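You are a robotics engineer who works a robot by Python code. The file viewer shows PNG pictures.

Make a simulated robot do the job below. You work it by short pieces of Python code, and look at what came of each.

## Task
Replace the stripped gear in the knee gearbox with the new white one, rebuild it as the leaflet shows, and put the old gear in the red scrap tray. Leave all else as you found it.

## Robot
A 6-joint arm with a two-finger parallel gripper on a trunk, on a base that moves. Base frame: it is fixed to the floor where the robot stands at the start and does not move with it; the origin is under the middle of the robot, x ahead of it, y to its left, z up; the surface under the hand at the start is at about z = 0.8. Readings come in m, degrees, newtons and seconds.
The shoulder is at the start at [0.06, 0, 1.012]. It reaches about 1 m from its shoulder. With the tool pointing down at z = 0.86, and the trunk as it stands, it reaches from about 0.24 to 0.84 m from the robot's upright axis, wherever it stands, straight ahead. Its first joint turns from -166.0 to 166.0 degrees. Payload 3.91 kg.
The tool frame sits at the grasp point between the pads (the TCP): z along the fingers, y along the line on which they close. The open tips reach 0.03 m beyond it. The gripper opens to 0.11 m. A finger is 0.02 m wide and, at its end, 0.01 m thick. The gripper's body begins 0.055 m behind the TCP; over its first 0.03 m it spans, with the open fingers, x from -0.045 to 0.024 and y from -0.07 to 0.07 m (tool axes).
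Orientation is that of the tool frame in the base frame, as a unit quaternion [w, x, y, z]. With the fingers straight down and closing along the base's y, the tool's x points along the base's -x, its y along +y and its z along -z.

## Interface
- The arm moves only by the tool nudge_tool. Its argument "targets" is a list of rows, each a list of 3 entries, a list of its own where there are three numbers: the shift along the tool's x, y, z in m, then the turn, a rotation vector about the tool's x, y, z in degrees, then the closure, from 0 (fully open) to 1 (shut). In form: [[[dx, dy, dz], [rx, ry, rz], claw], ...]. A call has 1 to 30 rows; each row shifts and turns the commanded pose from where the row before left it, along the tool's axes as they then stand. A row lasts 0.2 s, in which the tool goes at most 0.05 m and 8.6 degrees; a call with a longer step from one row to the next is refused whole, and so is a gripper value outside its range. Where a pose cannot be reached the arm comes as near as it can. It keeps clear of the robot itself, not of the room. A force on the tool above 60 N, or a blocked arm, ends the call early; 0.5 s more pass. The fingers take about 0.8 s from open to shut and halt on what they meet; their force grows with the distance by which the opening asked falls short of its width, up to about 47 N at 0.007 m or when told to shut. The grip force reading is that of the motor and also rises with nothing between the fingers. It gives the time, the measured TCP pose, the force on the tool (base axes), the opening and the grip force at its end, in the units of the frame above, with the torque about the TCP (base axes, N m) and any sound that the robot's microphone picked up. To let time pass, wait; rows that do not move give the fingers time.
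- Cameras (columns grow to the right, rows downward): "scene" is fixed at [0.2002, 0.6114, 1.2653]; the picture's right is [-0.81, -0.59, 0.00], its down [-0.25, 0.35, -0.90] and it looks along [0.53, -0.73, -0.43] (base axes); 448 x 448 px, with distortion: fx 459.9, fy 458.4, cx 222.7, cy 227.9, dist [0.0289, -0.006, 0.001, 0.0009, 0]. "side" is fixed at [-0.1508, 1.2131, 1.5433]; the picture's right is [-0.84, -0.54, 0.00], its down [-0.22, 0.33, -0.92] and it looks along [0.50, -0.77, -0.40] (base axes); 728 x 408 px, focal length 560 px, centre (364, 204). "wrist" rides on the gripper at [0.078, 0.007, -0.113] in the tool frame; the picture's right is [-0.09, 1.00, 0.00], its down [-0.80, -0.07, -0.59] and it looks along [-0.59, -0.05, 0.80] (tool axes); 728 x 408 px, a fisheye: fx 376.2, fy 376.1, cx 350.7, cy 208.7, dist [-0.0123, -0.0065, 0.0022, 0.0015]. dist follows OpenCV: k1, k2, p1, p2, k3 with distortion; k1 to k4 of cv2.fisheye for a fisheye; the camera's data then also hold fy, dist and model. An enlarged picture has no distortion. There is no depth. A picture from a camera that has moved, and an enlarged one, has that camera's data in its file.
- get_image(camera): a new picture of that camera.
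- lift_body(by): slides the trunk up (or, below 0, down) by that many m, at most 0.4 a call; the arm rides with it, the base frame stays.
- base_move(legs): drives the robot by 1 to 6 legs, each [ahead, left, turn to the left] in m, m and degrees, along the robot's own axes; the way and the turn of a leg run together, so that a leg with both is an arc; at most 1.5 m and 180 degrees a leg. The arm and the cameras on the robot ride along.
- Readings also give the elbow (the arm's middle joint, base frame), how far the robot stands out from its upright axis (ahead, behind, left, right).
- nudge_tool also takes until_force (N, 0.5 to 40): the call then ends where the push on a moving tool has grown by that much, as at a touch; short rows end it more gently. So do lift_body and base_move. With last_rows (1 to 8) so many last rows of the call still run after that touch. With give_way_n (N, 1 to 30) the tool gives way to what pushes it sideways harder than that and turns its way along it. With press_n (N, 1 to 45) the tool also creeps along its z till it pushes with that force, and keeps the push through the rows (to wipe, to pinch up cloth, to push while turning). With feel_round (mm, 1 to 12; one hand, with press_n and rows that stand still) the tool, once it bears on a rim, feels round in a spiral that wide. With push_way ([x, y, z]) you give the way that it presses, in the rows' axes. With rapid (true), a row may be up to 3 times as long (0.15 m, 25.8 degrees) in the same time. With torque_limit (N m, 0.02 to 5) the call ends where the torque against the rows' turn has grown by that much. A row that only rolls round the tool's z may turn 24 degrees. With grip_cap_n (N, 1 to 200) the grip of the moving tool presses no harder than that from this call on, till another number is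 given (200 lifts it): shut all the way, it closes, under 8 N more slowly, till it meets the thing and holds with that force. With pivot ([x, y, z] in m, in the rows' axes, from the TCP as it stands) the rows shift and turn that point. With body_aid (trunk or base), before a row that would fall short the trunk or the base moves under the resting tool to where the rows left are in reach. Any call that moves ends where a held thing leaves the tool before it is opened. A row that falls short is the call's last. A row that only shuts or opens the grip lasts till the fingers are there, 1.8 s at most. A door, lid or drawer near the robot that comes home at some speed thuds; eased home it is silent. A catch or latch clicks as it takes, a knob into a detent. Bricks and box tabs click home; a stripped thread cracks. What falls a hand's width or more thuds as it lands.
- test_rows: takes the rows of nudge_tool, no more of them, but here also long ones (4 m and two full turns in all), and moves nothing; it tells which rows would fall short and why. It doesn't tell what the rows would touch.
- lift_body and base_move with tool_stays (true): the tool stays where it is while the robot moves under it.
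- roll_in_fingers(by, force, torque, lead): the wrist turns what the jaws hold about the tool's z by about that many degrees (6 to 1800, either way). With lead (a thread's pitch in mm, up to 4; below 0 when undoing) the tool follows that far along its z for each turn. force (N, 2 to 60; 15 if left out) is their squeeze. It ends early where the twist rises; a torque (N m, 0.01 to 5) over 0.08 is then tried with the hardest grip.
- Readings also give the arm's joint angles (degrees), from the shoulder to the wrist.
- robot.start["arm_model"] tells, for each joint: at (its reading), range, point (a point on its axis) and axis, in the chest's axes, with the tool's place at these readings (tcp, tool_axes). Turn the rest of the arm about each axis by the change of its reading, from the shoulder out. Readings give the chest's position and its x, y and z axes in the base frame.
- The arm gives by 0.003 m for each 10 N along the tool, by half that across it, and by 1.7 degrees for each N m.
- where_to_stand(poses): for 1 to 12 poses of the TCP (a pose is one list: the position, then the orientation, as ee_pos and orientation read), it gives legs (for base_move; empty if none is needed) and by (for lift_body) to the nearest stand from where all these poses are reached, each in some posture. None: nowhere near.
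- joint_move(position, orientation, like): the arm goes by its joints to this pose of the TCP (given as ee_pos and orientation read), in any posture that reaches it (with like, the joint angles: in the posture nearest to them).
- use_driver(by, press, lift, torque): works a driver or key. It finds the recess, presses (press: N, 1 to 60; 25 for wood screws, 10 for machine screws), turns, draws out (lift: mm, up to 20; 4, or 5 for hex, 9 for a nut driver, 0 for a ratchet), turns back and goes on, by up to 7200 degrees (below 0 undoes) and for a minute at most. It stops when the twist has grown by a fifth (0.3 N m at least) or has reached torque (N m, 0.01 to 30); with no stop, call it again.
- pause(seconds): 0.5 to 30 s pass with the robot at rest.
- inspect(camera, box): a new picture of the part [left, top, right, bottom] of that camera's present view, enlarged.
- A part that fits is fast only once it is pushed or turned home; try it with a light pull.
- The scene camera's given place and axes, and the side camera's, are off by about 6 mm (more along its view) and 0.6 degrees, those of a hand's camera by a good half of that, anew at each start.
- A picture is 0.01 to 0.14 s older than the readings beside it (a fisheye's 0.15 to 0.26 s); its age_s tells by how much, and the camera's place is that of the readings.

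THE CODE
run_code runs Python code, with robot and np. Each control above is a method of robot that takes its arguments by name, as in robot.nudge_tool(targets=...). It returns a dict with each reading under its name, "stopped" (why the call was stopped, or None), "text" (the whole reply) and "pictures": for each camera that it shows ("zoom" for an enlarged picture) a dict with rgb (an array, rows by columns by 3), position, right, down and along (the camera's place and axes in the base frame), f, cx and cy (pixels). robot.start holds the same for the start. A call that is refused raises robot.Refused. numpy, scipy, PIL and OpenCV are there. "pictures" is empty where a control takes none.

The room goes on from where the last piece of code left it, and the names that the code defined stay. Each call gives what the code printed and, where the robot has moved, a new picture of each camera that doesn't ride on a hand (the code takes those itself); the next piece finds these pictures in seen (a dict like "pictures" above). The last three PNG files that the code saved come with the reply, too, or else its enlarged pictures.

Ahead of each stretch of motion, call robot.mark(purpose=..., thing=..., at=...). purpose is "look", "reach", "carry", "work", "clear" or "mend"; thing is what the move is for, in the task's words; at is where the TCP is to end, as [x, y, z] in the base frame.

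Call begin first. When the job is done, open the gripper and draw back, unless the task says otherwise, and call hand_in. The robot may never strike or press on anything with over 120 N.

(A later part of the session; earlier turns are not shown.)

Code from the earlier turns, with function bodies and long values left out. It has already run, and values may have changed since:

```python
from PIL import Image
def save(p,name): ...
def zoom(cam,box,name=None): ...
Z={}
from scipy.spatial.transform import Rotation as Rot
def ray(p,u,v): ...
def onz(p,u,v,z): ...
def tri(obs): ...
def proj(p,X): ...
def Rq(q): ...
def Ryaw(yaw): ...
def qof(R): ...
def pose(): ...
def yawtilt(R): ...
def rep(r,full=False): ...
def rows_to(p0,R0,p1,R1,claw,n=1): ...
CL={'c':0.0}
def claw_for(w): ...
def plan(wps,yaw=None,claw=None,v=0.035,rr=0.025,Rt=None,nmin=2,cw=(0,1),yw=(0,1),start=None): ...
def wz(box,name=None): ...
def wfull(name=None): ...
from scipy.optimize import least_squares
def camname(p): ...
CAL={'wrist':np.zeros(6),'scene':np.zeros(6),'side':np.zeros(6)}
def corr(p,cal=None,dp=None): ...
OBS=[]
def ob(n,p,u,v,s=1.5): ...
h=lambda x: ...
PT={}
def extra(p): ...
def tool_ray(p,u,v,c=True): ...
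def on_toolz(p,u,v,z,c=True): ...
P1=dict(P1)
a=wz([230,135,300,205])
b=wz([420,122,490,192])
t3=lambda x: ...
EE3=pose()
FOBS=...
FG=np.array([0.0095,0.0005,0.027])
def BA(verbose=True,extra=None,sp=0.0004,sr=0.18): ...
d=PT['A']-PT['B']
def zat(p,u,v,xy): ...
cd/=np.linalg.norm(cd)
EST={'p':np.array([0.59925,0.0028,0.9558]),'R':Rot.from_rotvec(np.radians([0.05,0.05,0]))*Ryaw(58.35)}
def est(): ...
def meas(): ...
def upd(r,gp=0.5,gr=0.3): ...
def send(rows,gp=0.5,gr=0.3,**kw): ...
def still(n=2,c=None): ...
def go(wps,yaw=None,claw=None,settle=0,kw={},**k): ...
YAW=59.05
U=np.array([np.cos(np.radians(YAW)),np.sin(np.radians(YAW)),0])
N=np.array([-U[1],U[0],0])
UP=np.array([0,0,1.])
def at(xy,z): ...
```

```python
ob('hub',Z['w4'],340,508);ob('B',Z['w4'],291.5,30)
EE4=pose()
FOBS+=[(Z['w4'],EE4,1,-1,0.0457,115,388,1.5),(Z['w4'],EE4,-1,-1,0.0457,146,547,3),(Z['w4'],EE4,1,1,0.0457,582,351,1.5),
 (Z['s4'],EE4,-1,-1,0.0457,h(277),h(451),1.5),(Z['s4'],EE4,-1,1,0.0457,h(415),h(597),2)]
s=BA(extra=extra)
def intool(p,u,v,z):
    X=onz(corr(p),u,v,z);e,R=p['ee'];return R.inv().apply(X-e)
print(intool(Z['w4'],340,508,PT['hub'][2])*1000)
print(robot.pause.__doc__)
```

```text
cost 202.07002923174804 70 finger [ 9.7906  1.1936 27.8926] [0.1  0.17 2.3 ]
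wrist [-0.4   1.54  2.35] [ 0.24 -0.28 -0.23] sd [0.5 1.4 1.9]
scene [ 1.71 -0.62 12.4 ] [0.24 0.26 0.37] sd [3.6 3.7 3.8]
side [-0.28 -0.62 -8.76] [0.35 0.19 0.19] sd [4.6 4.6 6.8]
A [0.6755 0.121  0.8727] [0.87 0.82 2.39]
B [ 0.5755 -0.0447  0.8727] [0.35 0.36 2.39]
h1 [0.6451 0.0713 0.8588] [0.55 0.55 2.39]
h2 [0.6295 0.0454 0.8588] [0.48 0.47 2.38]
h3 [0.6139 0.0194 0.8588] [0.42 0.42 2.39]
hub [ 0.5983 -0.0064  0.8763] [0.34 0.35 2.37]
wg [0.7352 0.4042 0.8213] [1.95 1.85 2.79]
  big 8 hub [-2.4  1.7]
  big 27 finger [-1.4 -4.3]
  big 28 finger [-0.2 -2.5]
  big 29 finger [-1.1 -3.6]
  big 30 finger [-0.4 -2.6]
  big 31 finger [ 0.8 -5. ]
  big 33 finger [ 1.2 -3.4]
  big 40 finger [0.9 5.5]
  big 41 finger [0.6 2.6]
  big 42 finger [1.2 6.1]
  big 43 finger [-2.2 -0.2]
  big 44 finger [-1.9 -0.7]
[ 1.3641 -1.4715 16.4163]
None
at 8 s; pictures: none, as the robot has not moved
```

```python
for k in ['w0','w1','w2a','w2c','w3a','w3c','fl','fr','w4']:
    p=Z[k];e,R=p['ee'];A=np.stack([p['right'],p['down'],p['along']],1)
    print(k,R.inv().apply(p['position']-e)*1000,R.inv().apply(p['along']),R.inv().apply(p['right']))
r=robot.inspect(camera='wrist',box=[270,60,440,230]);print(r.keys(),r['text'])
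print(r['pictures']['zoom']['position'],Z['w4']['position'])
```

```text
w0 [  79.        6.8264 -113.1866] [-0.5906 -0.0534  0.8052] [-0.088   0.9961  0.0015]
w1 [  78.5978    6.914  -112.343 ] [-0.5921 -0.0527  0.8041] [-0.0903  0.9958 -0.0012]
w2a [  80.2661    6.7667 -112.1414] [-0.5911 -0.0509  0.805 ] [-0.0876  0.9961 -0.0013]
w2c [  80.2661    6.7667 -112.1414] [-0.5911 -0.0509  0.805 ] [-0.0876  0.9961 -0.0013]
w3a [  79.2211    7.0578 -111.6762] [-0.594  -0.0502  0.803 ] [-0.0858  0.9963 -0.0012]
w3c [  79.2211    7.0578 -111.6762] [-0.594  -0.0502  0.803 ] [-0.0858  0.9963 -0.0012]
fl [  79.2211    7.0578 -111.6762] [-0.594  -0.0502  0.803 ] [-0.0858  0.9963 -0.0012]
fr [  79.2211    7.0578 -111.6762] [-0.594  -0.0502  0.803 ] [-0.0858  0.9963 -0.0012]
w4 [  81.0694    7.3723 -112.331 ] [-0.5931 -0.0534  0.8034] [-0.0884  0.996   0.0008]
dict_keys(['stopped', 'text', '3.97 times; it has an f, cx and cy of its own', 'pictures']) 3.97 times; it has an f, cx and cy of its own
[ 0.549  -0.0704  1.0048] [ 0.549  -0.0704  1.0048]
at 8 s; pictures: 050_zoom.png
```

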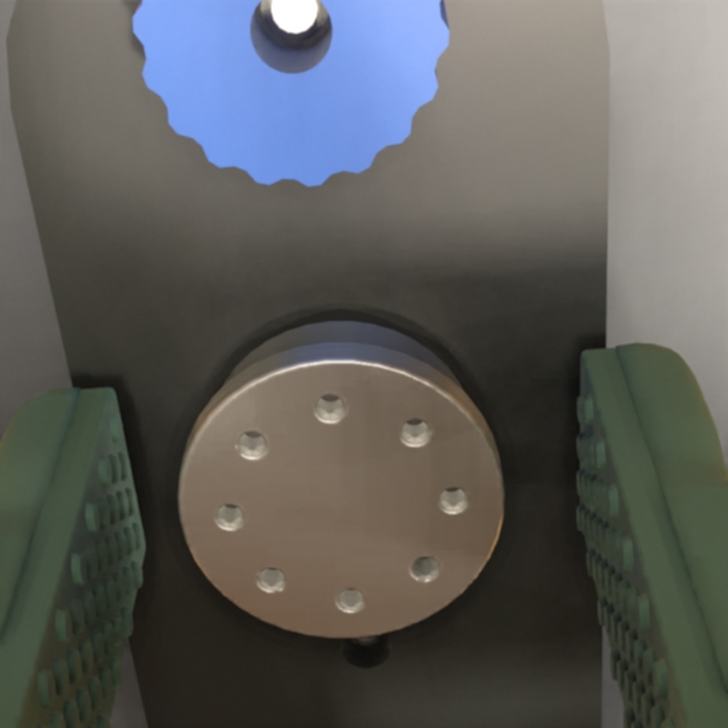

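```python
def orth(A):
    U_,_,Vt=np.linalg.svd(A);return U_@Vt
ks=['w0','w1','w2a','w3a','w4']
MC=np.mean([Z[k]['ee'][1].inv().apply(Z[k]['position']-Z[k]['ee'][0]) for k in ks],0)
MA=orth(np.mean([Z[k]['ee'][1].inv().as_matrix()@np.stack([Z[k]['right'],Z[k]['down'],Z[k]['along']],1) for k in ks],0))
def camtool(p):
    A=orth(np.stack([p['right'],p['down'],p['along']],1));R=Rot.from_matrix(A@MA.T)
    return np.array(p['position'])-R.apply(MC),R
def toolpose(p):
    if 'E' not in p:
        e1,R1=p['ee'];e2,R2=camtool(p)
        p['E']=((e1+e2)/2,Rot.from_rotvec((R2*R1.inv()).as_rotvec()/2)*R1)
    return p['E']
def corr(p,cal=None,dp=None,E=None):
    cal=CAL if cal is None else cal
    c=cal[camname(p)]
    if 'ee' in p:
        e,R=toolpose(p) if E is None else E
        if dp is not None: e=e+dp[:3];R=Rot.from_rotvec(dp[3:])*R
        pos=e+R.apply(MC+MA@c[:3]);A=R.as_matrix()@MA@Rot.from_rotvec(c[3:]).as_matrix()
    else:
        A=orth(np.stack([p['right'],p['down'],p['along']],1))
        pos=np.array(p['position'])+A@c[:3];A=A@Rot.from_rotvec(c[3:]).as_matrix()
    q=dict(p);q.update(position=pos,right=A[:,0],down=A[:,1],along=A[:,2]);return q
for k in ks: print(k,Z[k]['ee'][0],camtool(Z[k])[0],yawtilt(Z[k]['ee'][1]),yawtilt(camtool(Z[k])[1]))
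KEY={}
def BA(verbose=True,extra=None,sp=0.0005,sr=0.12):
    names=sorted({o[0] for o in OBS})
    for n in names:
        if n not in PT: PT[n]=tri([(corr(o[1]),o[2],o[3]) for o in OBS if o[0]==n])[0]
    kf=lambda e:tuple(np.round(e[0],4))
    for o in OBS:
        if 'ee' in o[1]: KEY.setdefault(kf(o[1]['ee']),toolpose(o[1]))
    keys=sorted(KEY)
    x0=np.r_[CAL['wrist'],CAL['scene'],CAL['side'],FG,np.concatenate([PT[n] for n in names]),np.zeros(6*len(keys))]
    def unpack(x):
        cal={'wrist':x[:6],'scene':x[6:12],'side':x[12:18]}
        pts={n:x[21+3*i:24+3*i] for i,n in enumerate(names)}
        k0=21+3*len(names);dps={k:x[k0+6*i:k0+6*i+6] for i,k in enumerate(keys)}
        return cal,pts,dps
    def res(x):
        cal,pts,dps=unpack(x);R=[];cache={}
        def cp(p):
            if id(p) not in cache: cache[id(p)]=corr(p,cal,dps[kf(p['ee'])],KEY[kf(p['ee'])]) if 'ee' in p else corr(p,cal)
            return cache[id(p)]
        for n,p,u,v,s in OBS: R+=list((proj(cp(p),pts[n])[0]-[u,v])/s)
        for p,e,sx,sy,w,u,v,s in FOBS:
            d=dps[kf(e)];E=KEY[kf(e)];X=E[0]+d[:3]+(Rot.from_rotvec(d[3:])*E[1]).apply([sx*x[18],sy*(w/2+x[19]),x[20]])
            R+=list((proj(cp(p),X)[0]-[u,v])/s)
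        R+=list(x[:3]/0.003)+list(x[3:6]/np.radians(0.35))+[(x[20]-0.03)/0.004]
        for k in (6,12): R+=list(x[k:k+3]/np.array([0.005,0.005,0.009]))+list(x[k+3:k+6]/np.radians(0.6))
        for d in dps.values(): R+=list(d[:3]/sp)+list(d[3:]/np.radians(sr))
        if extra: R+=list(extra(pts))
        return np.array(R)
    s=least_squares(res,x0,x_scale=1e-3)
    cal,pts,dps=unpack(s.x);CAL.update(cal);PT.update(pts);FG[:]=s.x[18:21]
    C=np.linalg.inv(s.jac.T@s.jac);sd=np.sqrt(np.diag(C))
    if verbose:
        print('cost',s.cost*2,len(s.fun)-len(s.x),'finger',FG*1000,(sd[18:21]*1000).round(2))
        for i,k in enumerate(['wrist','scene','side']): print(k,(cal[k][:3]*1000).round(2),np.degrees(cal[k][3:]).round(2),'sd',(sd[6*i:6*i+3]*1000).round(1))
        for i,n in enumerate(names): print(n,pts[n],(sd[21+3*i:24+3*i]*1000).round(2))
        for k in keys: print('pose',np.array(k),KEY[k][0]+dps[k][:3],(dps[k][:3]*1000).round(2),np.degrees(dps[k][3:]).round(2))
        rr=s.fun[:2*(len(OBS)+len(FOBS))].reshape(-1,2)
        for i,e in enumerate(rr):
            if np.abs(e).max()>1.8: print('  big',i,OBS[i][0] if i<len(OBS) else 'finger',e.round(1))
    return s
s=BA(extra=extra)
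def intool(p,u,v,z):
    X=onz(corr(p),u,v,z);e,R=toolpose(p);return R.inv().apply(X-e)
print(intool(Z['w4'],340,508,PT['hub'][2])*1000)
d=PT['A']-PT['B'];print(np.linalg.norm(d),np.degrees(np.arctan2(d[1],d[0])))
```

```text
w0 [ 0.4242 -0.2621  1.0152] [ 0.4246 -0.2624  1.0159] (np.float64(-0.0), array([0.    , 0.1146])) (np.float64(0.0018679511604184113), array([-0.1144,  0.0217]))
w1 [ 0.4927 -0.1116  1.0162] [ 0.4937 -0.1117  1.0162] (np.float64(0.2291825832945165), array([-0.1146, -0.0002])) (np.float64(0.09914728725431843), array([-0.1109,  0.0534]))
w2a [0.5991 0.0026 0.9557] [0.5987 0.0019 0.9554] (np.float64(58.40944061855431), array([-0.3118,  0.0882])) (np.float64(58.43336346009938), array([-0.4105,  0.0586]))
w3a [0.5994 0.003  0.9559] [0.5995 0.0037 0.9554] (np.float64(58.309887589796496), array([-0.0116,  0.2561])) (np.float64(58.43866519829896), array([0.0168, 0.3819]))
w4 [ 0.5976 -0.0047  0.8927] [ 0.5967 -0.0057  0.8928] (np.float64(58.977549932784974), array([0.256 , 0.0131])) (np.float64(58.9528220915162), array([0.3506, 0.0326]))
cost 33.4637778564575 70 finger [ 9.5437  0.7652 26.7855] [0.1  0.16 2.31]
wrist [-0.62  1.17  3.79] [ 0.04 -0.14 -0.06] sd [0.4 1.4 1.9]
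scene [ 0.55 -2.43 16.45] [0.17 0.35 0.26] sd [3.5 3.7 3.8]
side [ 0.01 -1.37 -1.92] [0.36 0.18 0.2 ] sd [4.6 4.6 6.9]
A [0.6748 0.1208 0.8742] [0.88 0.84 2.4 ]
B [ 0.5756 -0.0439  0.8743] [0.38 0.4  2.39]
h1 [0.6448 0.0711 0.8602] [0.57 0.57 2.4 ]
h2 [0.6292 0.0453 0.8602] [0.51 0.5  2.39]
h3 [0.6137 0.0195 0.8602] [0.46 0.45 2.4 ]
hub [ 0.5982 -0.0062  0.8775] [0.39 0.39 2.38]
wg [0.7337 0.4033 0.8237] [1.95 1.88 2.8 ]
pose [ 0.4242 -0.2621  1.0152] [ 0.4245 -0.2624  1.0156] [ 0.08 -0.1   0.02] [-0.   -0.01  0.01]
pose [ 0.4927 -0.1116  1.0162] [ 0.4932 -0.1117  1.0162] [-0.06 -0.03 -0.04] [-0.01  0.01  0.  ]
pose [ 0.5976 -0.0047  0.8927] [ 0.5972 -0.005   0.8926] [ 0.05  0.21 -0.14] [-0.01  0.    0.03]
pose [0.5994 0.003  0.9559] [0.5993 0.0033 0.9558] [-0.1  -0.03  0.14] [-0.   -0.02 -0.05]
  big 8 hub [-2.1  1.8]
  big 32 finger [-0.5  2.4]
[ 0.4683 -1.4309 15.2966]
0.19228283282584613 58.96680992534049
at 8 s; pictures: none, as the robot has not moved
```

```python
EST['p']=np.array([0.5972,-0.005,0.8926])
rows=[[[0.0004,-0.0014,0],[0,0,0],claw_for(0.040)],[[0,0,0],[0,0,0],claw_for(0.038)],[[0,0,0],[0,0,0],1.0]]+still(2,1.0)
r=send(rows,grip_cap_n=20)
Z['w5']=wz([270,60,440,230],'l1.png')
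print(toolpose(Z['w5'])[0])
```

```text
t 9.4 pos [ 0.5984 -0.0077  0.8927] yaw 58.92 tilt [0.1  0.06] F [1.4, 0.6, -0.5] T [0.03, -0.03, 0.04] w 0.0307 g 17.1 stop None
    mean force: [0.23, -0.17, -0.03]
    joints allow a turn about the tool's z of: [240.0, -100.0]
    err mm [ 0.21 -1.64  0.1 ] deg [ 0.05 -0.02 -0.11]
[ 0.5984 -0.0076  0.8929]
at 9 s; pictures: scene, side, l1.png
```

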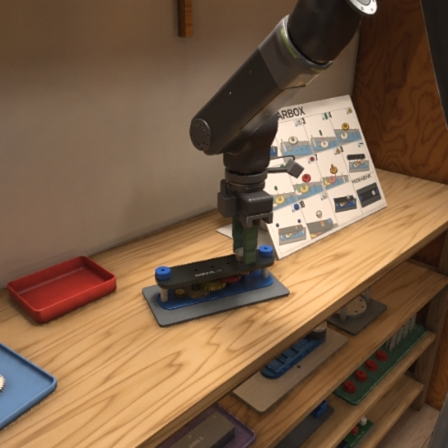

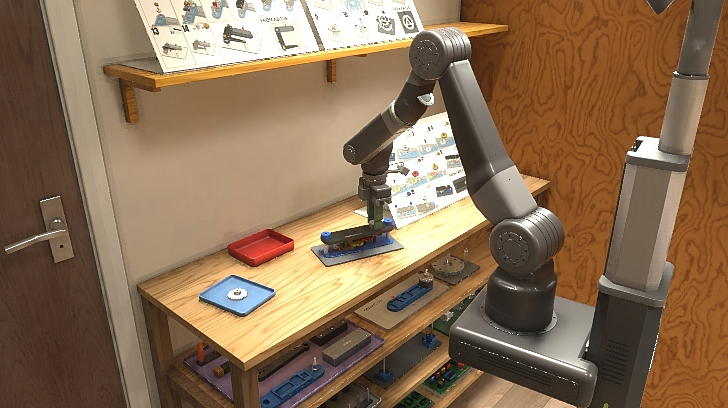

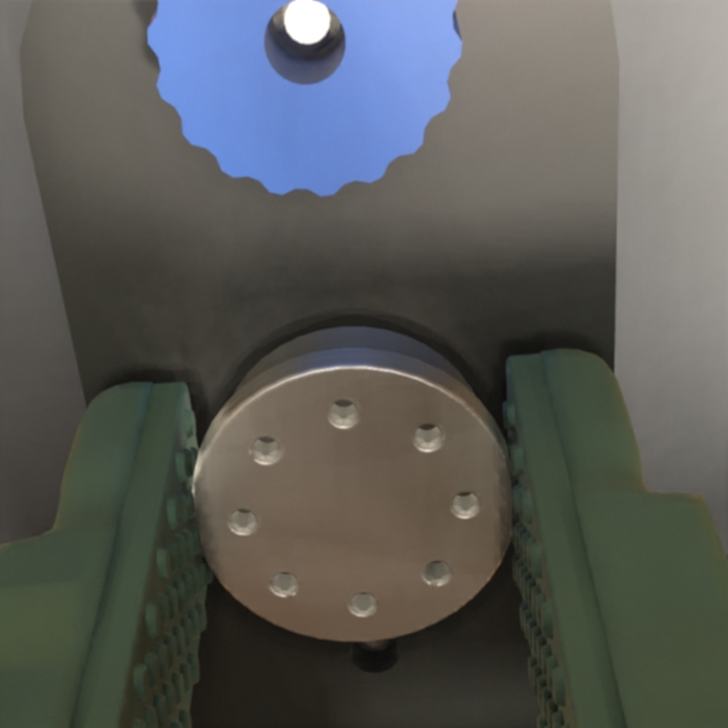

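```python
EST['p']=np.array([0.5982,-0.0064,0.8927])
ERR=[]
def upd(r,gp=0.0,gr=0.0):
    p,R=np.array(r['ee_pos']),Rq(r['orientation'])
    e=p-EST['p'];er=(R*EST['R'].inv()).as_rotvec()
    ERR.append((r['t'],p,e,np.degrees(er),r['stopped']))
    if np.linalg.norm(e)>0.0035: gp=1
    if np.degrees(np.linalg.norm(er))>1.2: gr=1
    EST['p']=EST['p']+gp*e;EST['R']=Rot.from_rotvec(gr*er)*EST['R']
    return e,er
def send(rows,gp=0.0,gr=0.0,**kw):
    r=robot.nudge_tool(targets=rows,**kw);CL['c']=rows[-1][2]
    for s_,t_,c_ in rows:
        EST['p']=EST['p']+EST['R'].apply(s_);EST['R']=EST['R']*Rot.from_rotvec(np.radians(t_))
    rep(r)
    e,er=upd(r,1 if r['stopped'] else gp,gr)
    print('    est',EST['p'],'err mm',(e*1000).round(2),'deg',np.degrees(er).round(2))
    return r
def dz(d,n,c=None): return [[[0,0,-d/n],[0,0,0],CL['c'] if c is None else c]]*n
def sz(box,name=None,k=2):
    p=zoom('scene',box)
    if name: Image.fromarray(p['rgb']).resize((448*k,448*k),Image.BICUBIC).save(name)
    return p
def dzm(box,name=None,k=2):
    p=zoom('side',box)
    if name: Image.fromarray(p['rgb']).resize((p['rgb'].shape[1]*k,p['rgb'].shape[0]*k),Image.BICUBIC).save(name)
    return p
G={'hub':est()[0]}
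robot.mark(purpose='work',thing='output hub',at=[0.598,-0.006,0.92])
r=send(dz(0.006,4)+still(2),until_force=14)
Z['s5']=sz([210,215,285,290],'l2.png')
```

```text
t 10.8 pos [ 0.5979 -0.0066  0.8991] yaw 58.92 tilt [0.1  0.06] F [-0.5, 0.4, 0.3] T [0.01, 0.02, 0.01] w 0.0307 g 16.5 stop None
    mean force: [0.51, 0.06, 0.02]
    joints allow a turn about the tool's z of: [240.0, -100.0]
    heard: pop
    est [ 0.5982 -0.0064  0.8987] err mm [-0.29 -0.2   0.4 ] deg [ 0.04 -0.02 -0.07]
at 11 s; pictures: scene, side, l2.png
```

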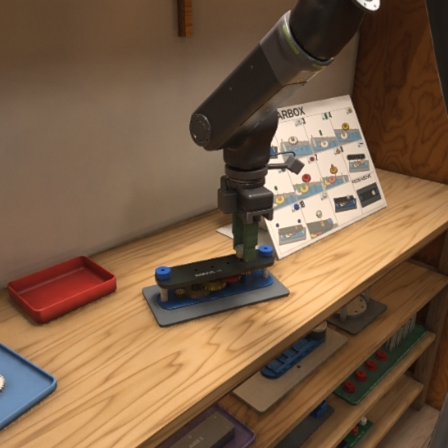

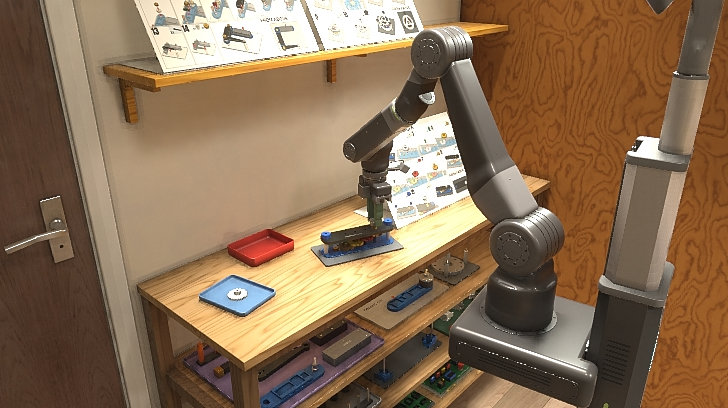

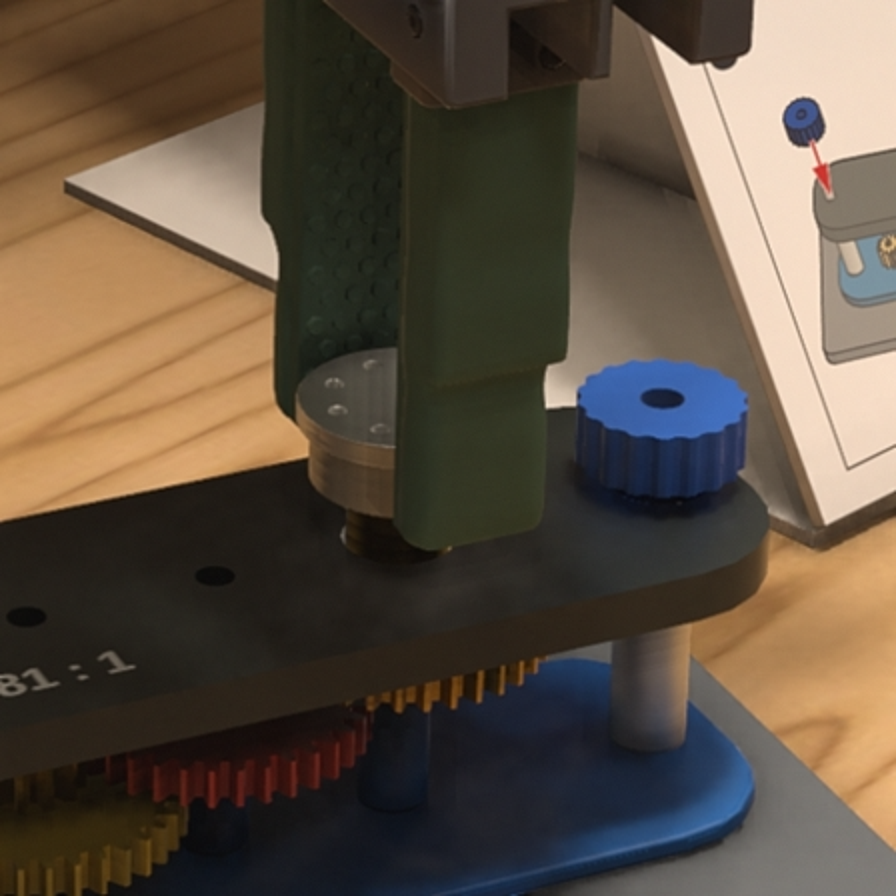

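```python
B0=np.array([0.5756,-0.0439,0])
def st(s,t,z=0): return B0+s*U+t*N+z*UP
PARK={'hub':st(0.095,0.112),'B':st(0.140,0.112),'A':st(0.180,0.112),'out':st(0.235,0.12),'red':st(0.295,0.12),'yel':st(0.275,0.03),'ss':st(0.325,0.03),'ls':st(0.36,0.03)}
robot.mark(purpose='carry',thing='output hub',at=list(at(PARK['hub'],0.831)))
r=go([at(G['hub'],0.935),at(PARK['hub'],0.935),at(PARK['hub'],0.841)],rr=[0.018,0.04],v=0.03,settle=2)
Z['w6']=wz([270,60,440,230],'l1.png')
e0=est()[0]
r=send(dz(-0.016,16),until_force=2.5)
Z['w7']=wz([270,60,440,230],'l2.png')
print(toolpose(Z['w7'])[0])
```

```text
t 13.5 pos [0.529  0.0931 0.8406] yaw 58.92 tilt [0.1  0.06] F [0.4, 0.9, 0.0] T [0.02, 0.0, -0.02] w 0.0307 g 17.0 stop None
    mean force: [0.26, 0.71, -0.21]
    joints allow a turn about the tool's z of: [230.0, -110.0]
    est [0.5284 0.0952 0.841 ] err mm [ 0.6  -2.07 -0.4 ] deg [ 0.04 -0.02 -0.07]
t 16.6 pos [0.528  0.0928 0.8319] yaw 58.92 tilt [0.1  0.06] F [-0.2, -0.6, 0.4] T [0.0, 0.02, 0.0] w 0.0307 g 17.1 stop stopped in row 13: the force on the tool changed by as much as was asked; the commanded pose now lies on the row's line, as far along as the tool got
    joints allow a turn about the tool's z of: [230.0, -110.0]
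    stopped in row 13: the force on the tool changed by as much as was asked; the commanded pose now lies on the row's line, as far along as the tool got
    est [0.528  0.0928 0.8319] err mm [-0.43 -2.38  6.9 ] deg [ 0.04 -0.02 -0.07]
[0.5286 0.0934 0.8321]
at 17 s; pictures: scene, side, l1.png, l2.png
```

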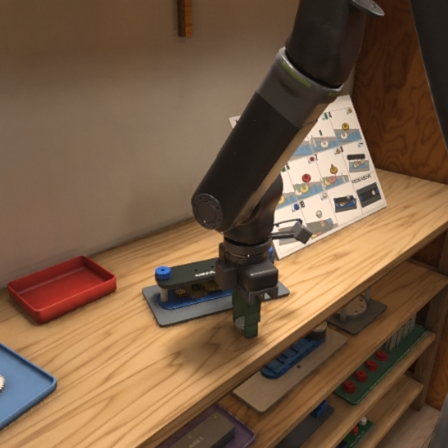

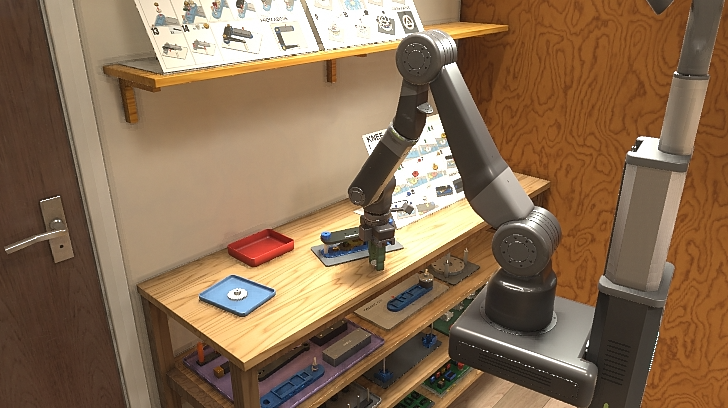

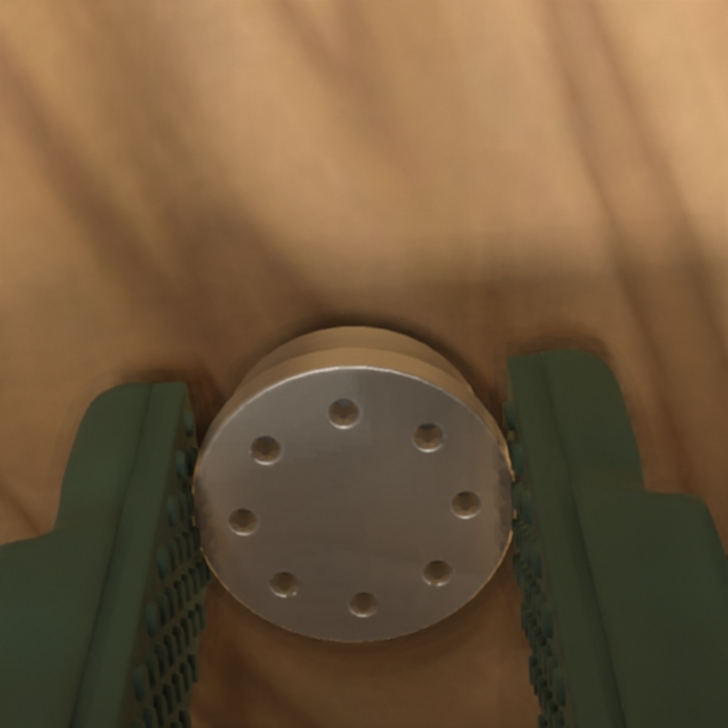

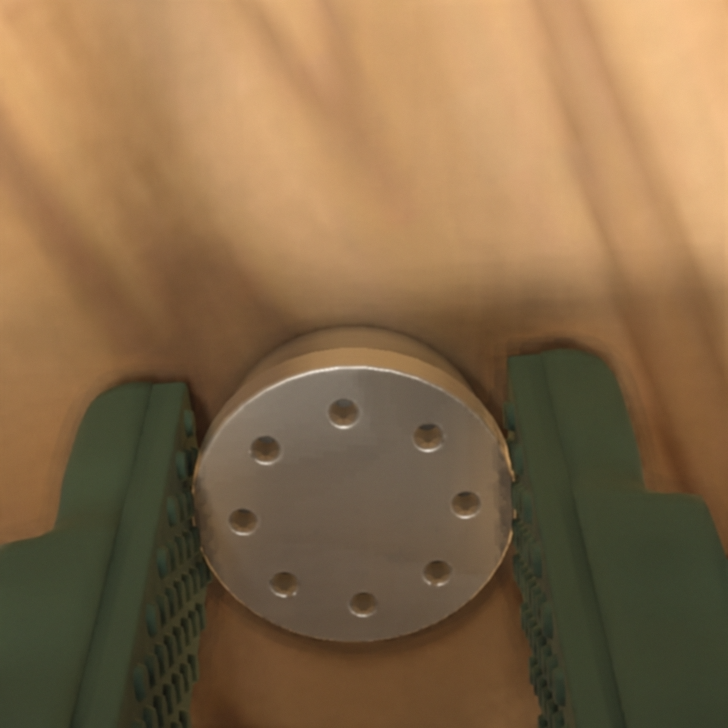

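```python
EST['p']=np.array([e0[0],e0[1],0.8318])
PUT={'hub':est()[0]}
def send(rows,**kw):
    r=robot.nudge_tool(targets=rows,**kw);CL['c']=rows[-1][2]
    rep(r)
    import re
    n=len(rows);m=re.search(r'row (\d+)',r['stopped'] or '')
    if m: n=int(m.group(1));CL['c']=rows[n-1][2]
    for s_,t_,c_ in rows[:n]:
        EST['p']=EST['p']+EST['R'].apply(s_);EST['R']=EST['R']*Rot.from_rotvec(np.radians(t_))
    p,R=pose()
    if r['stopped']:
        mv=[x for x in rows[:n] if np.linalg.norm(x[0])>0]
        if mv:
            d=EST['R'].apply(mv[-1][0]);d/=np.linalg.norm(d);EST['p']=EST['p']+d*((p-EST['p'])@d)
    e=p-EST['p'];er=np.degrees((R*EST['R'].inv()).as_rotvec())
    ERR.append((r['t'],p,e,er,r['stopped']))
    print('    est',EST['p'],'err mm',(e*1000).round(2),'deg',er.round(2))
    return r
def release(w,n=2): 
    c=claw_for(w);return [[[0,0,0],[0,0,0],c]]*n
robot.mark(purpose='clear',thing='output hub',at=list(at(PUT['hub'],0.90)))
r=send(release(0.044,1))
robot.mark(purpose='reach',thing='blue thumb nut',at=list(at(PT['B'],0.892)))
r=go([at(PUT['hub'],0.93),at(PT['B'],0.93),at(PT['B'],0.8918)],rr=[0.04,0.02],v=0.03,settle=3,claw=claw_for(0.042))
Z['w8']=wz([270,60,440,230],'l1.png')
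print(proj(corr(Z['w8'],E=est()),PT['B']),camtool(Z['w8'])[0])
Z['s8']=sz([210,215,285,290],'l2.png')
```

```text
t 17.5 pos [0.5283 0.093  0.8315] yaw 58.92 tilt [-0.06  0.1 ] F [-0.7, -0.1, 0.2] T [-0.03, -0.01, -0.02] w 0.0437 g 0.0 stop None
    mean force: [0.1, -0.18, 0.21]
    joints allow a turn about the tool's z of: [230.0, -110.0]
    est [0.5284 0.0952 0.8318] err mm [-0.1  -2.17 -0.3 ] deg [ 0.08  0.14 -0.07]
t 20.5 pos [ 0.576  -0.046   0.8916] yaw 58.98 tilt [0.2  0.11] F [0.7, 0.8, 0.5] T [-0.02, -0.03, -0.02] w 0.0418 g 0.0 stop None
    mean force: [0.12, 0.02, -0.21]
    joints allow a turn about the tool's z of: [240.0, -90.0]
    est [ 0.5756 -0.0439  0.8918] err mm [ 0.38 -2.09 -0.2 ] deg [ 0.09 -0.12 -0.02]
[[355.0735 498.9369]] [ 0.5756 -0.0465  0.892 ]
at 21 s; pictures: scene, side, l1.png, l2.png
```

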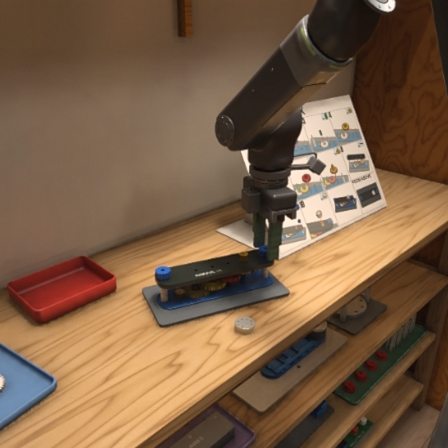

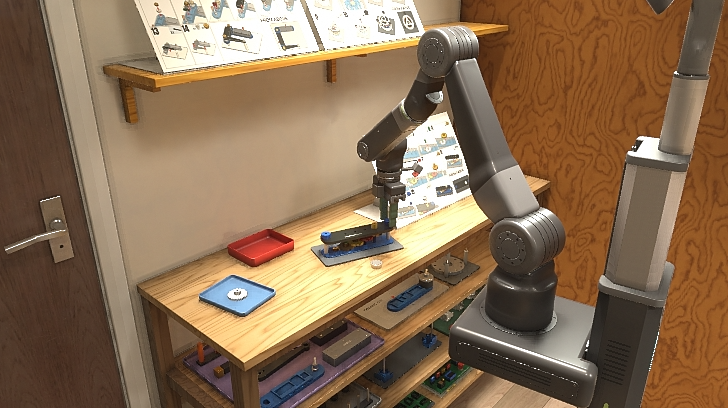

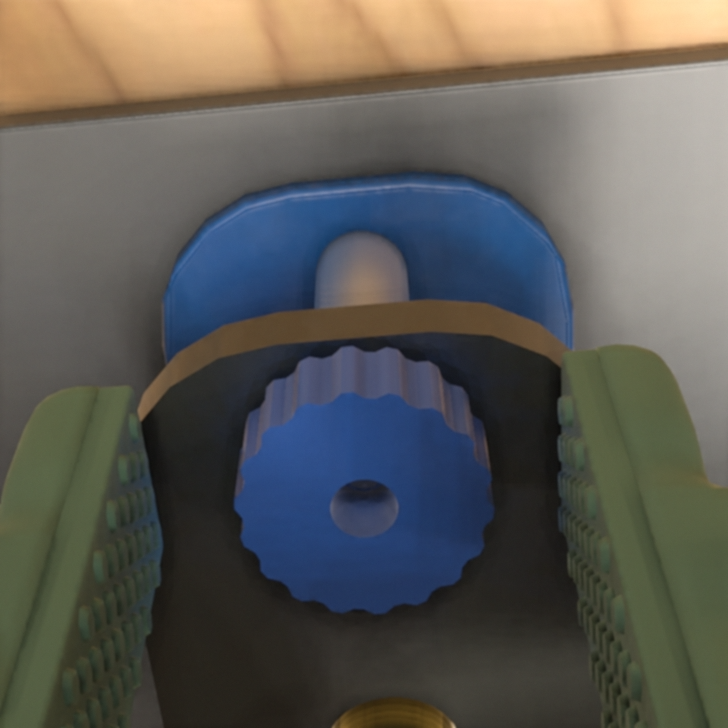

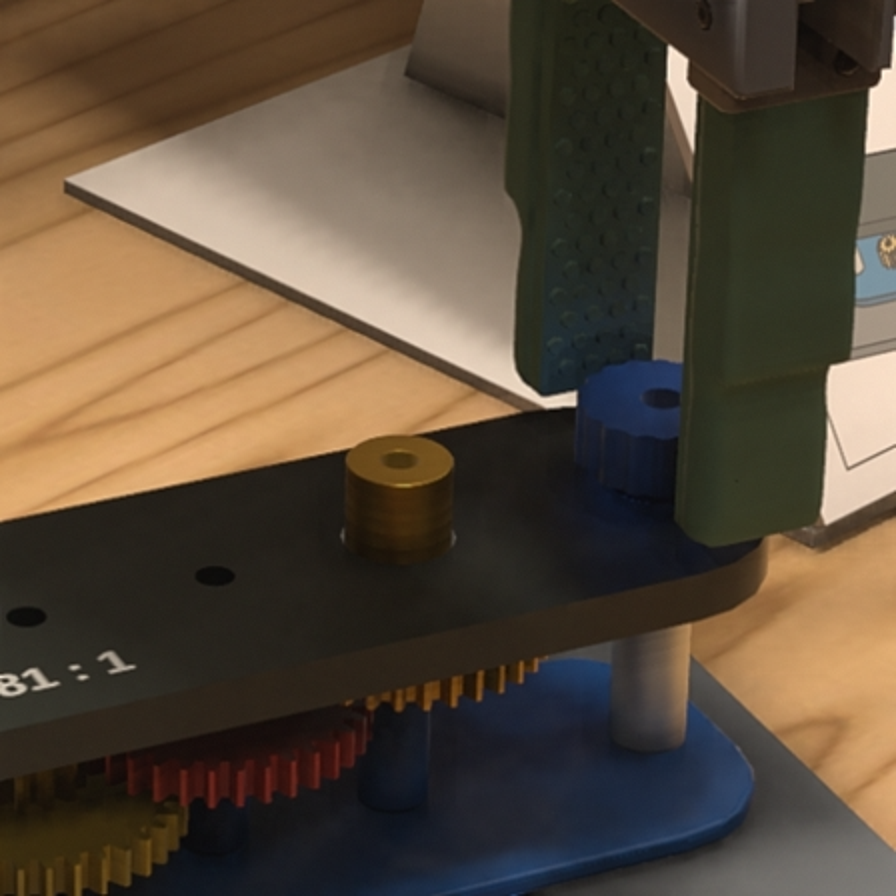

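```python
a=wz([325,148,385,208],'l1.png')
print(intool(Z['w8'],364.5,508,PT['B'][2])*1000)
b=dzm([385,195,445,229],'l2.png')
c=dzm([315,222,375,256],'l3.png')
```

```text
[-1.1212  0.8649 17.5647]
at 21 s; pictures: l1.png, l2.png, l3.png
```

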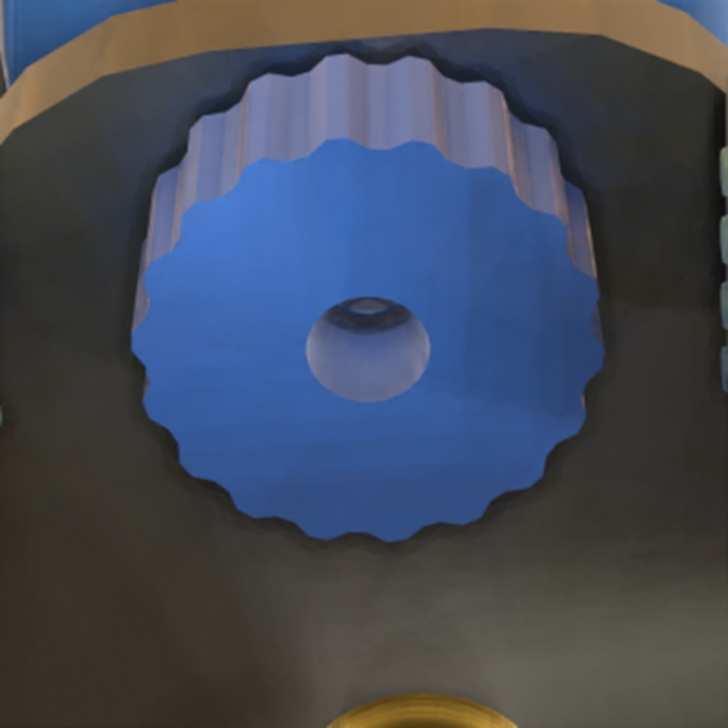

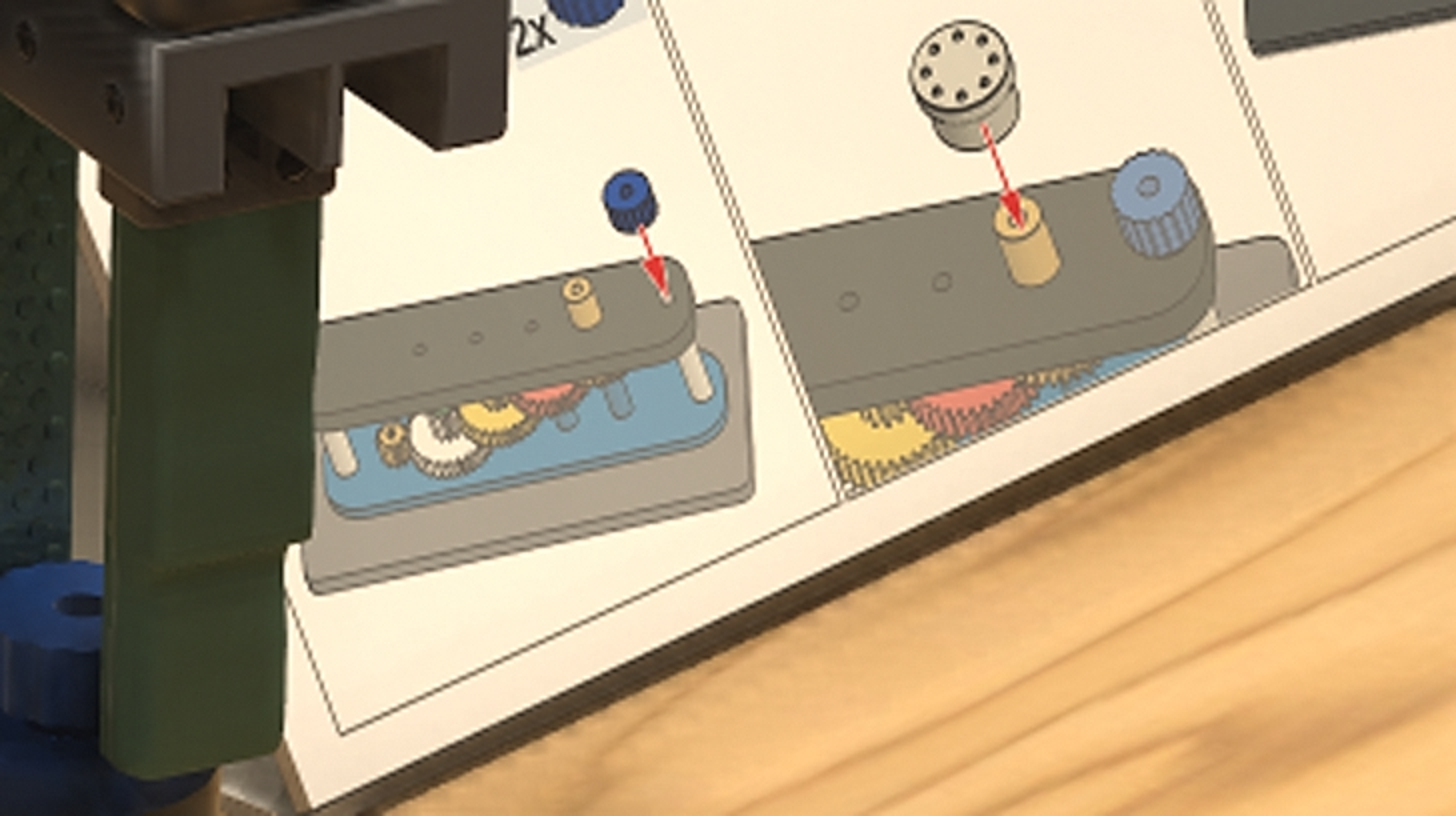

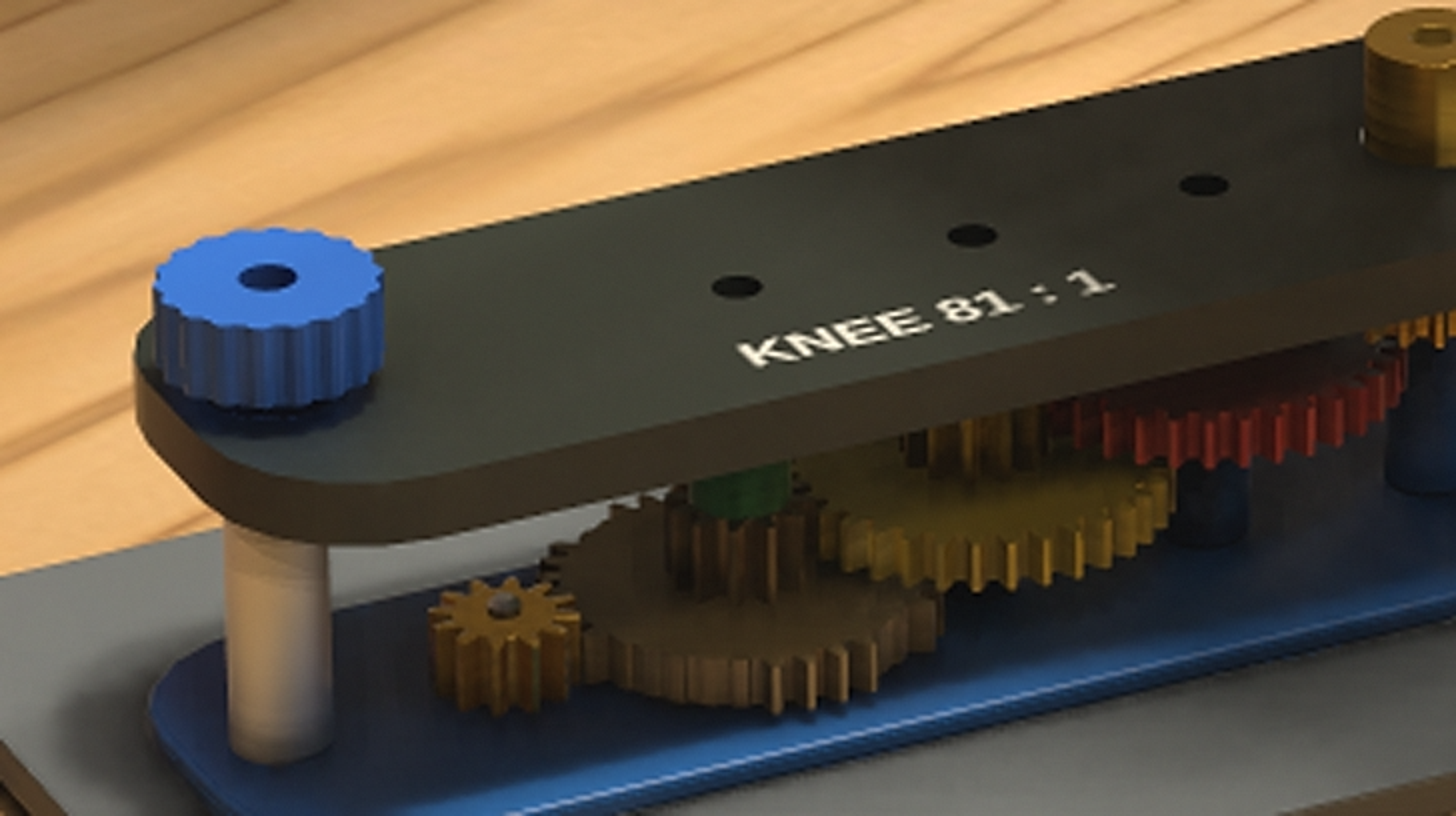

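```python
def grip(dx,dy,wpre,cap,dzz=0):
    rows=[[[dx,dy,dzz],[0,0,0],claw_for(wpre)],[[0,0,0],[0,0,0],claw_for(wpre)],[[0,0,0],[0,0,0],1.0]]+still(2,1.0)
    return send(rows,grip_cap_n=cap)
r=grip(-0.0011,0.0009,0.033,20)
Z['w9']=wz([270,60,440,230],'l1.png')
G['B']=est()[0]
robot.mark(purpose='work',thing='blue thumb nut',at=list(G['B']+0.005*UP))
r=send(dz(0.005,5)+still(2),until_force=11)
Z['s9']=sz([210,215,285,290],'l2.png')
```

```text
t 22.2 pos [ 0.5756 -0.0455  0.8916] yaw 58.98 tilt [0.1  0.06] F [2.5, 0.6, -0.1] T [0.03, -0.06, -0.02] w 0.0251 g 17.5 stop None
    mean force: [0.81, 0.21, 0.38]
    joints allow a turn about the tool's z of: [240.0, -90.0]
    est [ 0.5754 -0.0425  0.8918] err mm [ 0.18 -2.99 -0.2 ] deg [ 0.04 -0.02 -0.02]
t 23.8 pos [ 0.5759 -0.044   0.8937] yaw 59.08 tilt [0.04 0.16] F [-0.6, 0.1, -8.9] T [-0.09, 0.0, -0.04] w 0.0251 g 17.4 stop None
    mean force: [-0.13, -0.31, -8.86]
    joints allow a turn about the tool's z of: [240.0, -90.0]
    est [ 0.5754 -0.0425  0.8968] err mm [ 0.49 -1.49 -3.1 ] deg [0.14 0.04 0.08]
at 24 s; pictures: scene, side, l1.png, l2.png
```

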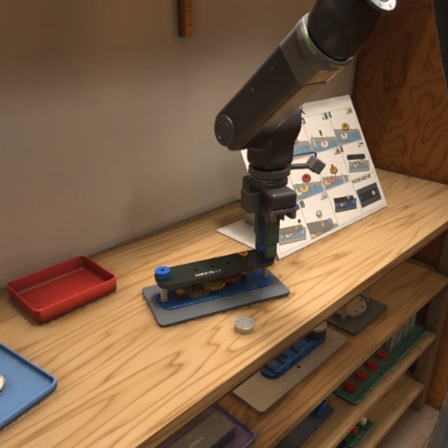

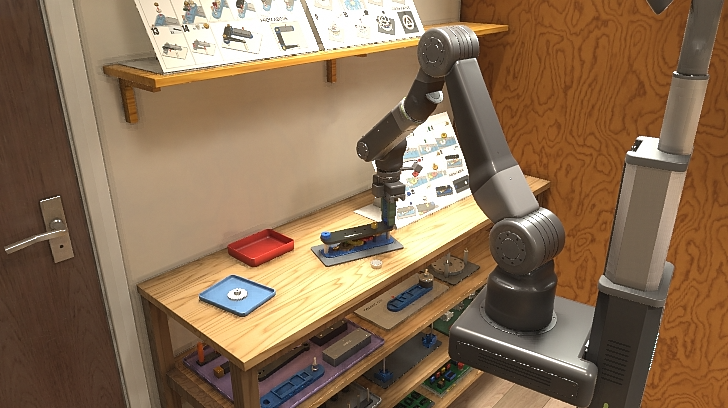

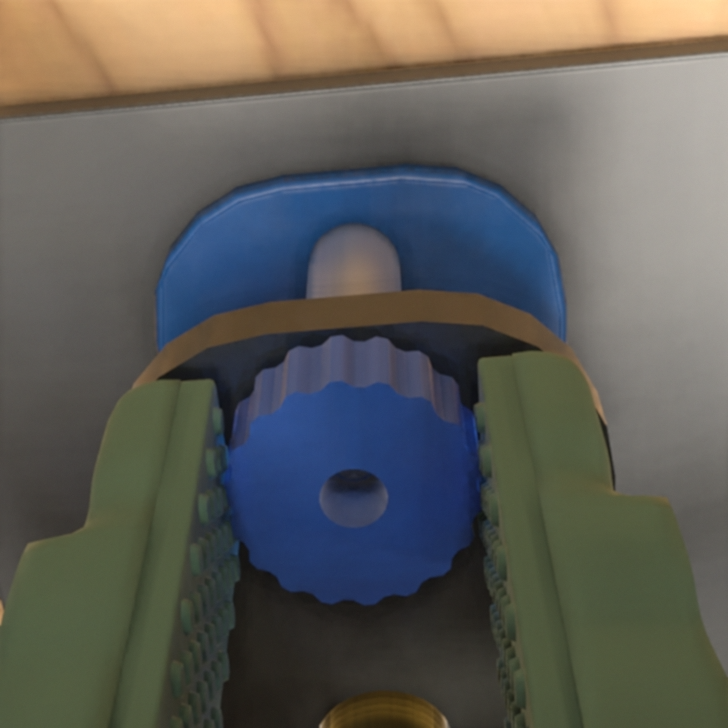

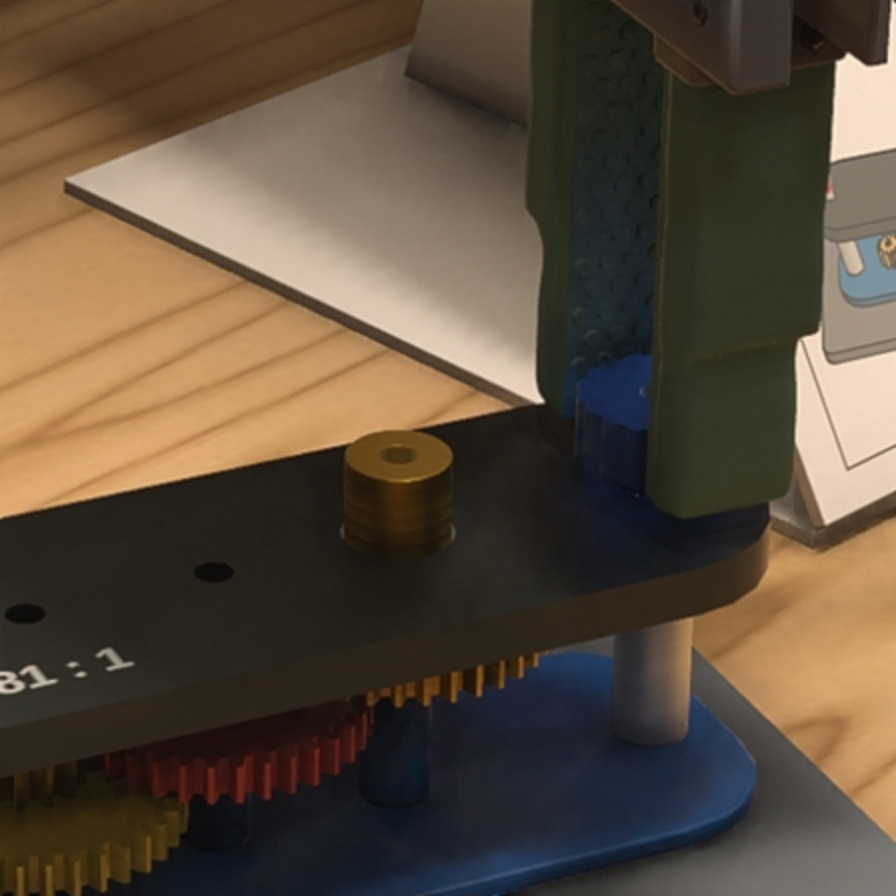

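```python
r=send(dz(-0.0046,3)+still(2))
robot.mark(purpose='work',thing='blue thumb nut',at=list(G['B']+0.002*UP))
r=rep(robot.roll_in_fingers(by=-720,force=20,lead=-1.0),True)
Z['s10']=sz([210,215,285,290],'l2.png')
Z['w10']=wz([270,60,440,230],'l1.png')
```

```text
t 24.9 pos [ 0.5752 -0.0441  0.8921] yaw 59.08 tilt [0.1  0.06] F [-2.8, -0.1, 0.8] T [-0.05, 0.07, -0.02] w 0.0251 g 17.2 stop None
    mean force: [-2.52, -0.79, 0.44]
    joints allow a turn about the tool's z of: [240.0, -90.0]
    est [ 0.5754 -0.0425  0.8922] err mm [-0.22 -1.59 -0.1 ] deg [ 0.04 -0.02  0.08]
t 80.1 pos [ 0.5755 -0.0461  0.8956] yaw 58.98 tilt [-0.07  0.36] F [0.0, -0.1, -0.7] T [-0.01, 0.02, 0.03] w 0.039 g 0.1 stop None
    t: 80.1
    ee_pos: [0.5755, -0.0461, 0.8956]
    orientation: [0.001, -0.492, 0.87, 0.003]
    ft_force: [0.0, -0.1, -0.7]
    mean force: [-0.79, 0.61, -0.04]
    wrist_torque: [-0.01, 0.02, 0.03]
    width: 0.039
    grip_force: 0.1
    joint angles: [16.0, 40.5, 0.0, 89.8, 0.4, 49.9, -75.1]
    elbow: [0.363, 0.0829, 1.3721]
    trunk travel left (down, up): [-0.427, 0.113]
    robot x, y, heading: [0.0681, 0.1495, 0.3]
    stands out: [0.58, 0.28, 0.28, 0.285]
    chest position: [0.0685, 0.1488, 1.0111]
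    chest axes: [[1.0, 0.0026, -0.0012], [-0.0026, 1.0, 0.0006], [0.0012, -0.0006, 1.0]]
    fingers rolled: -720.0
    strokes: 5
at 80 s; pictures: scene, side, l2.png, l1.png
```

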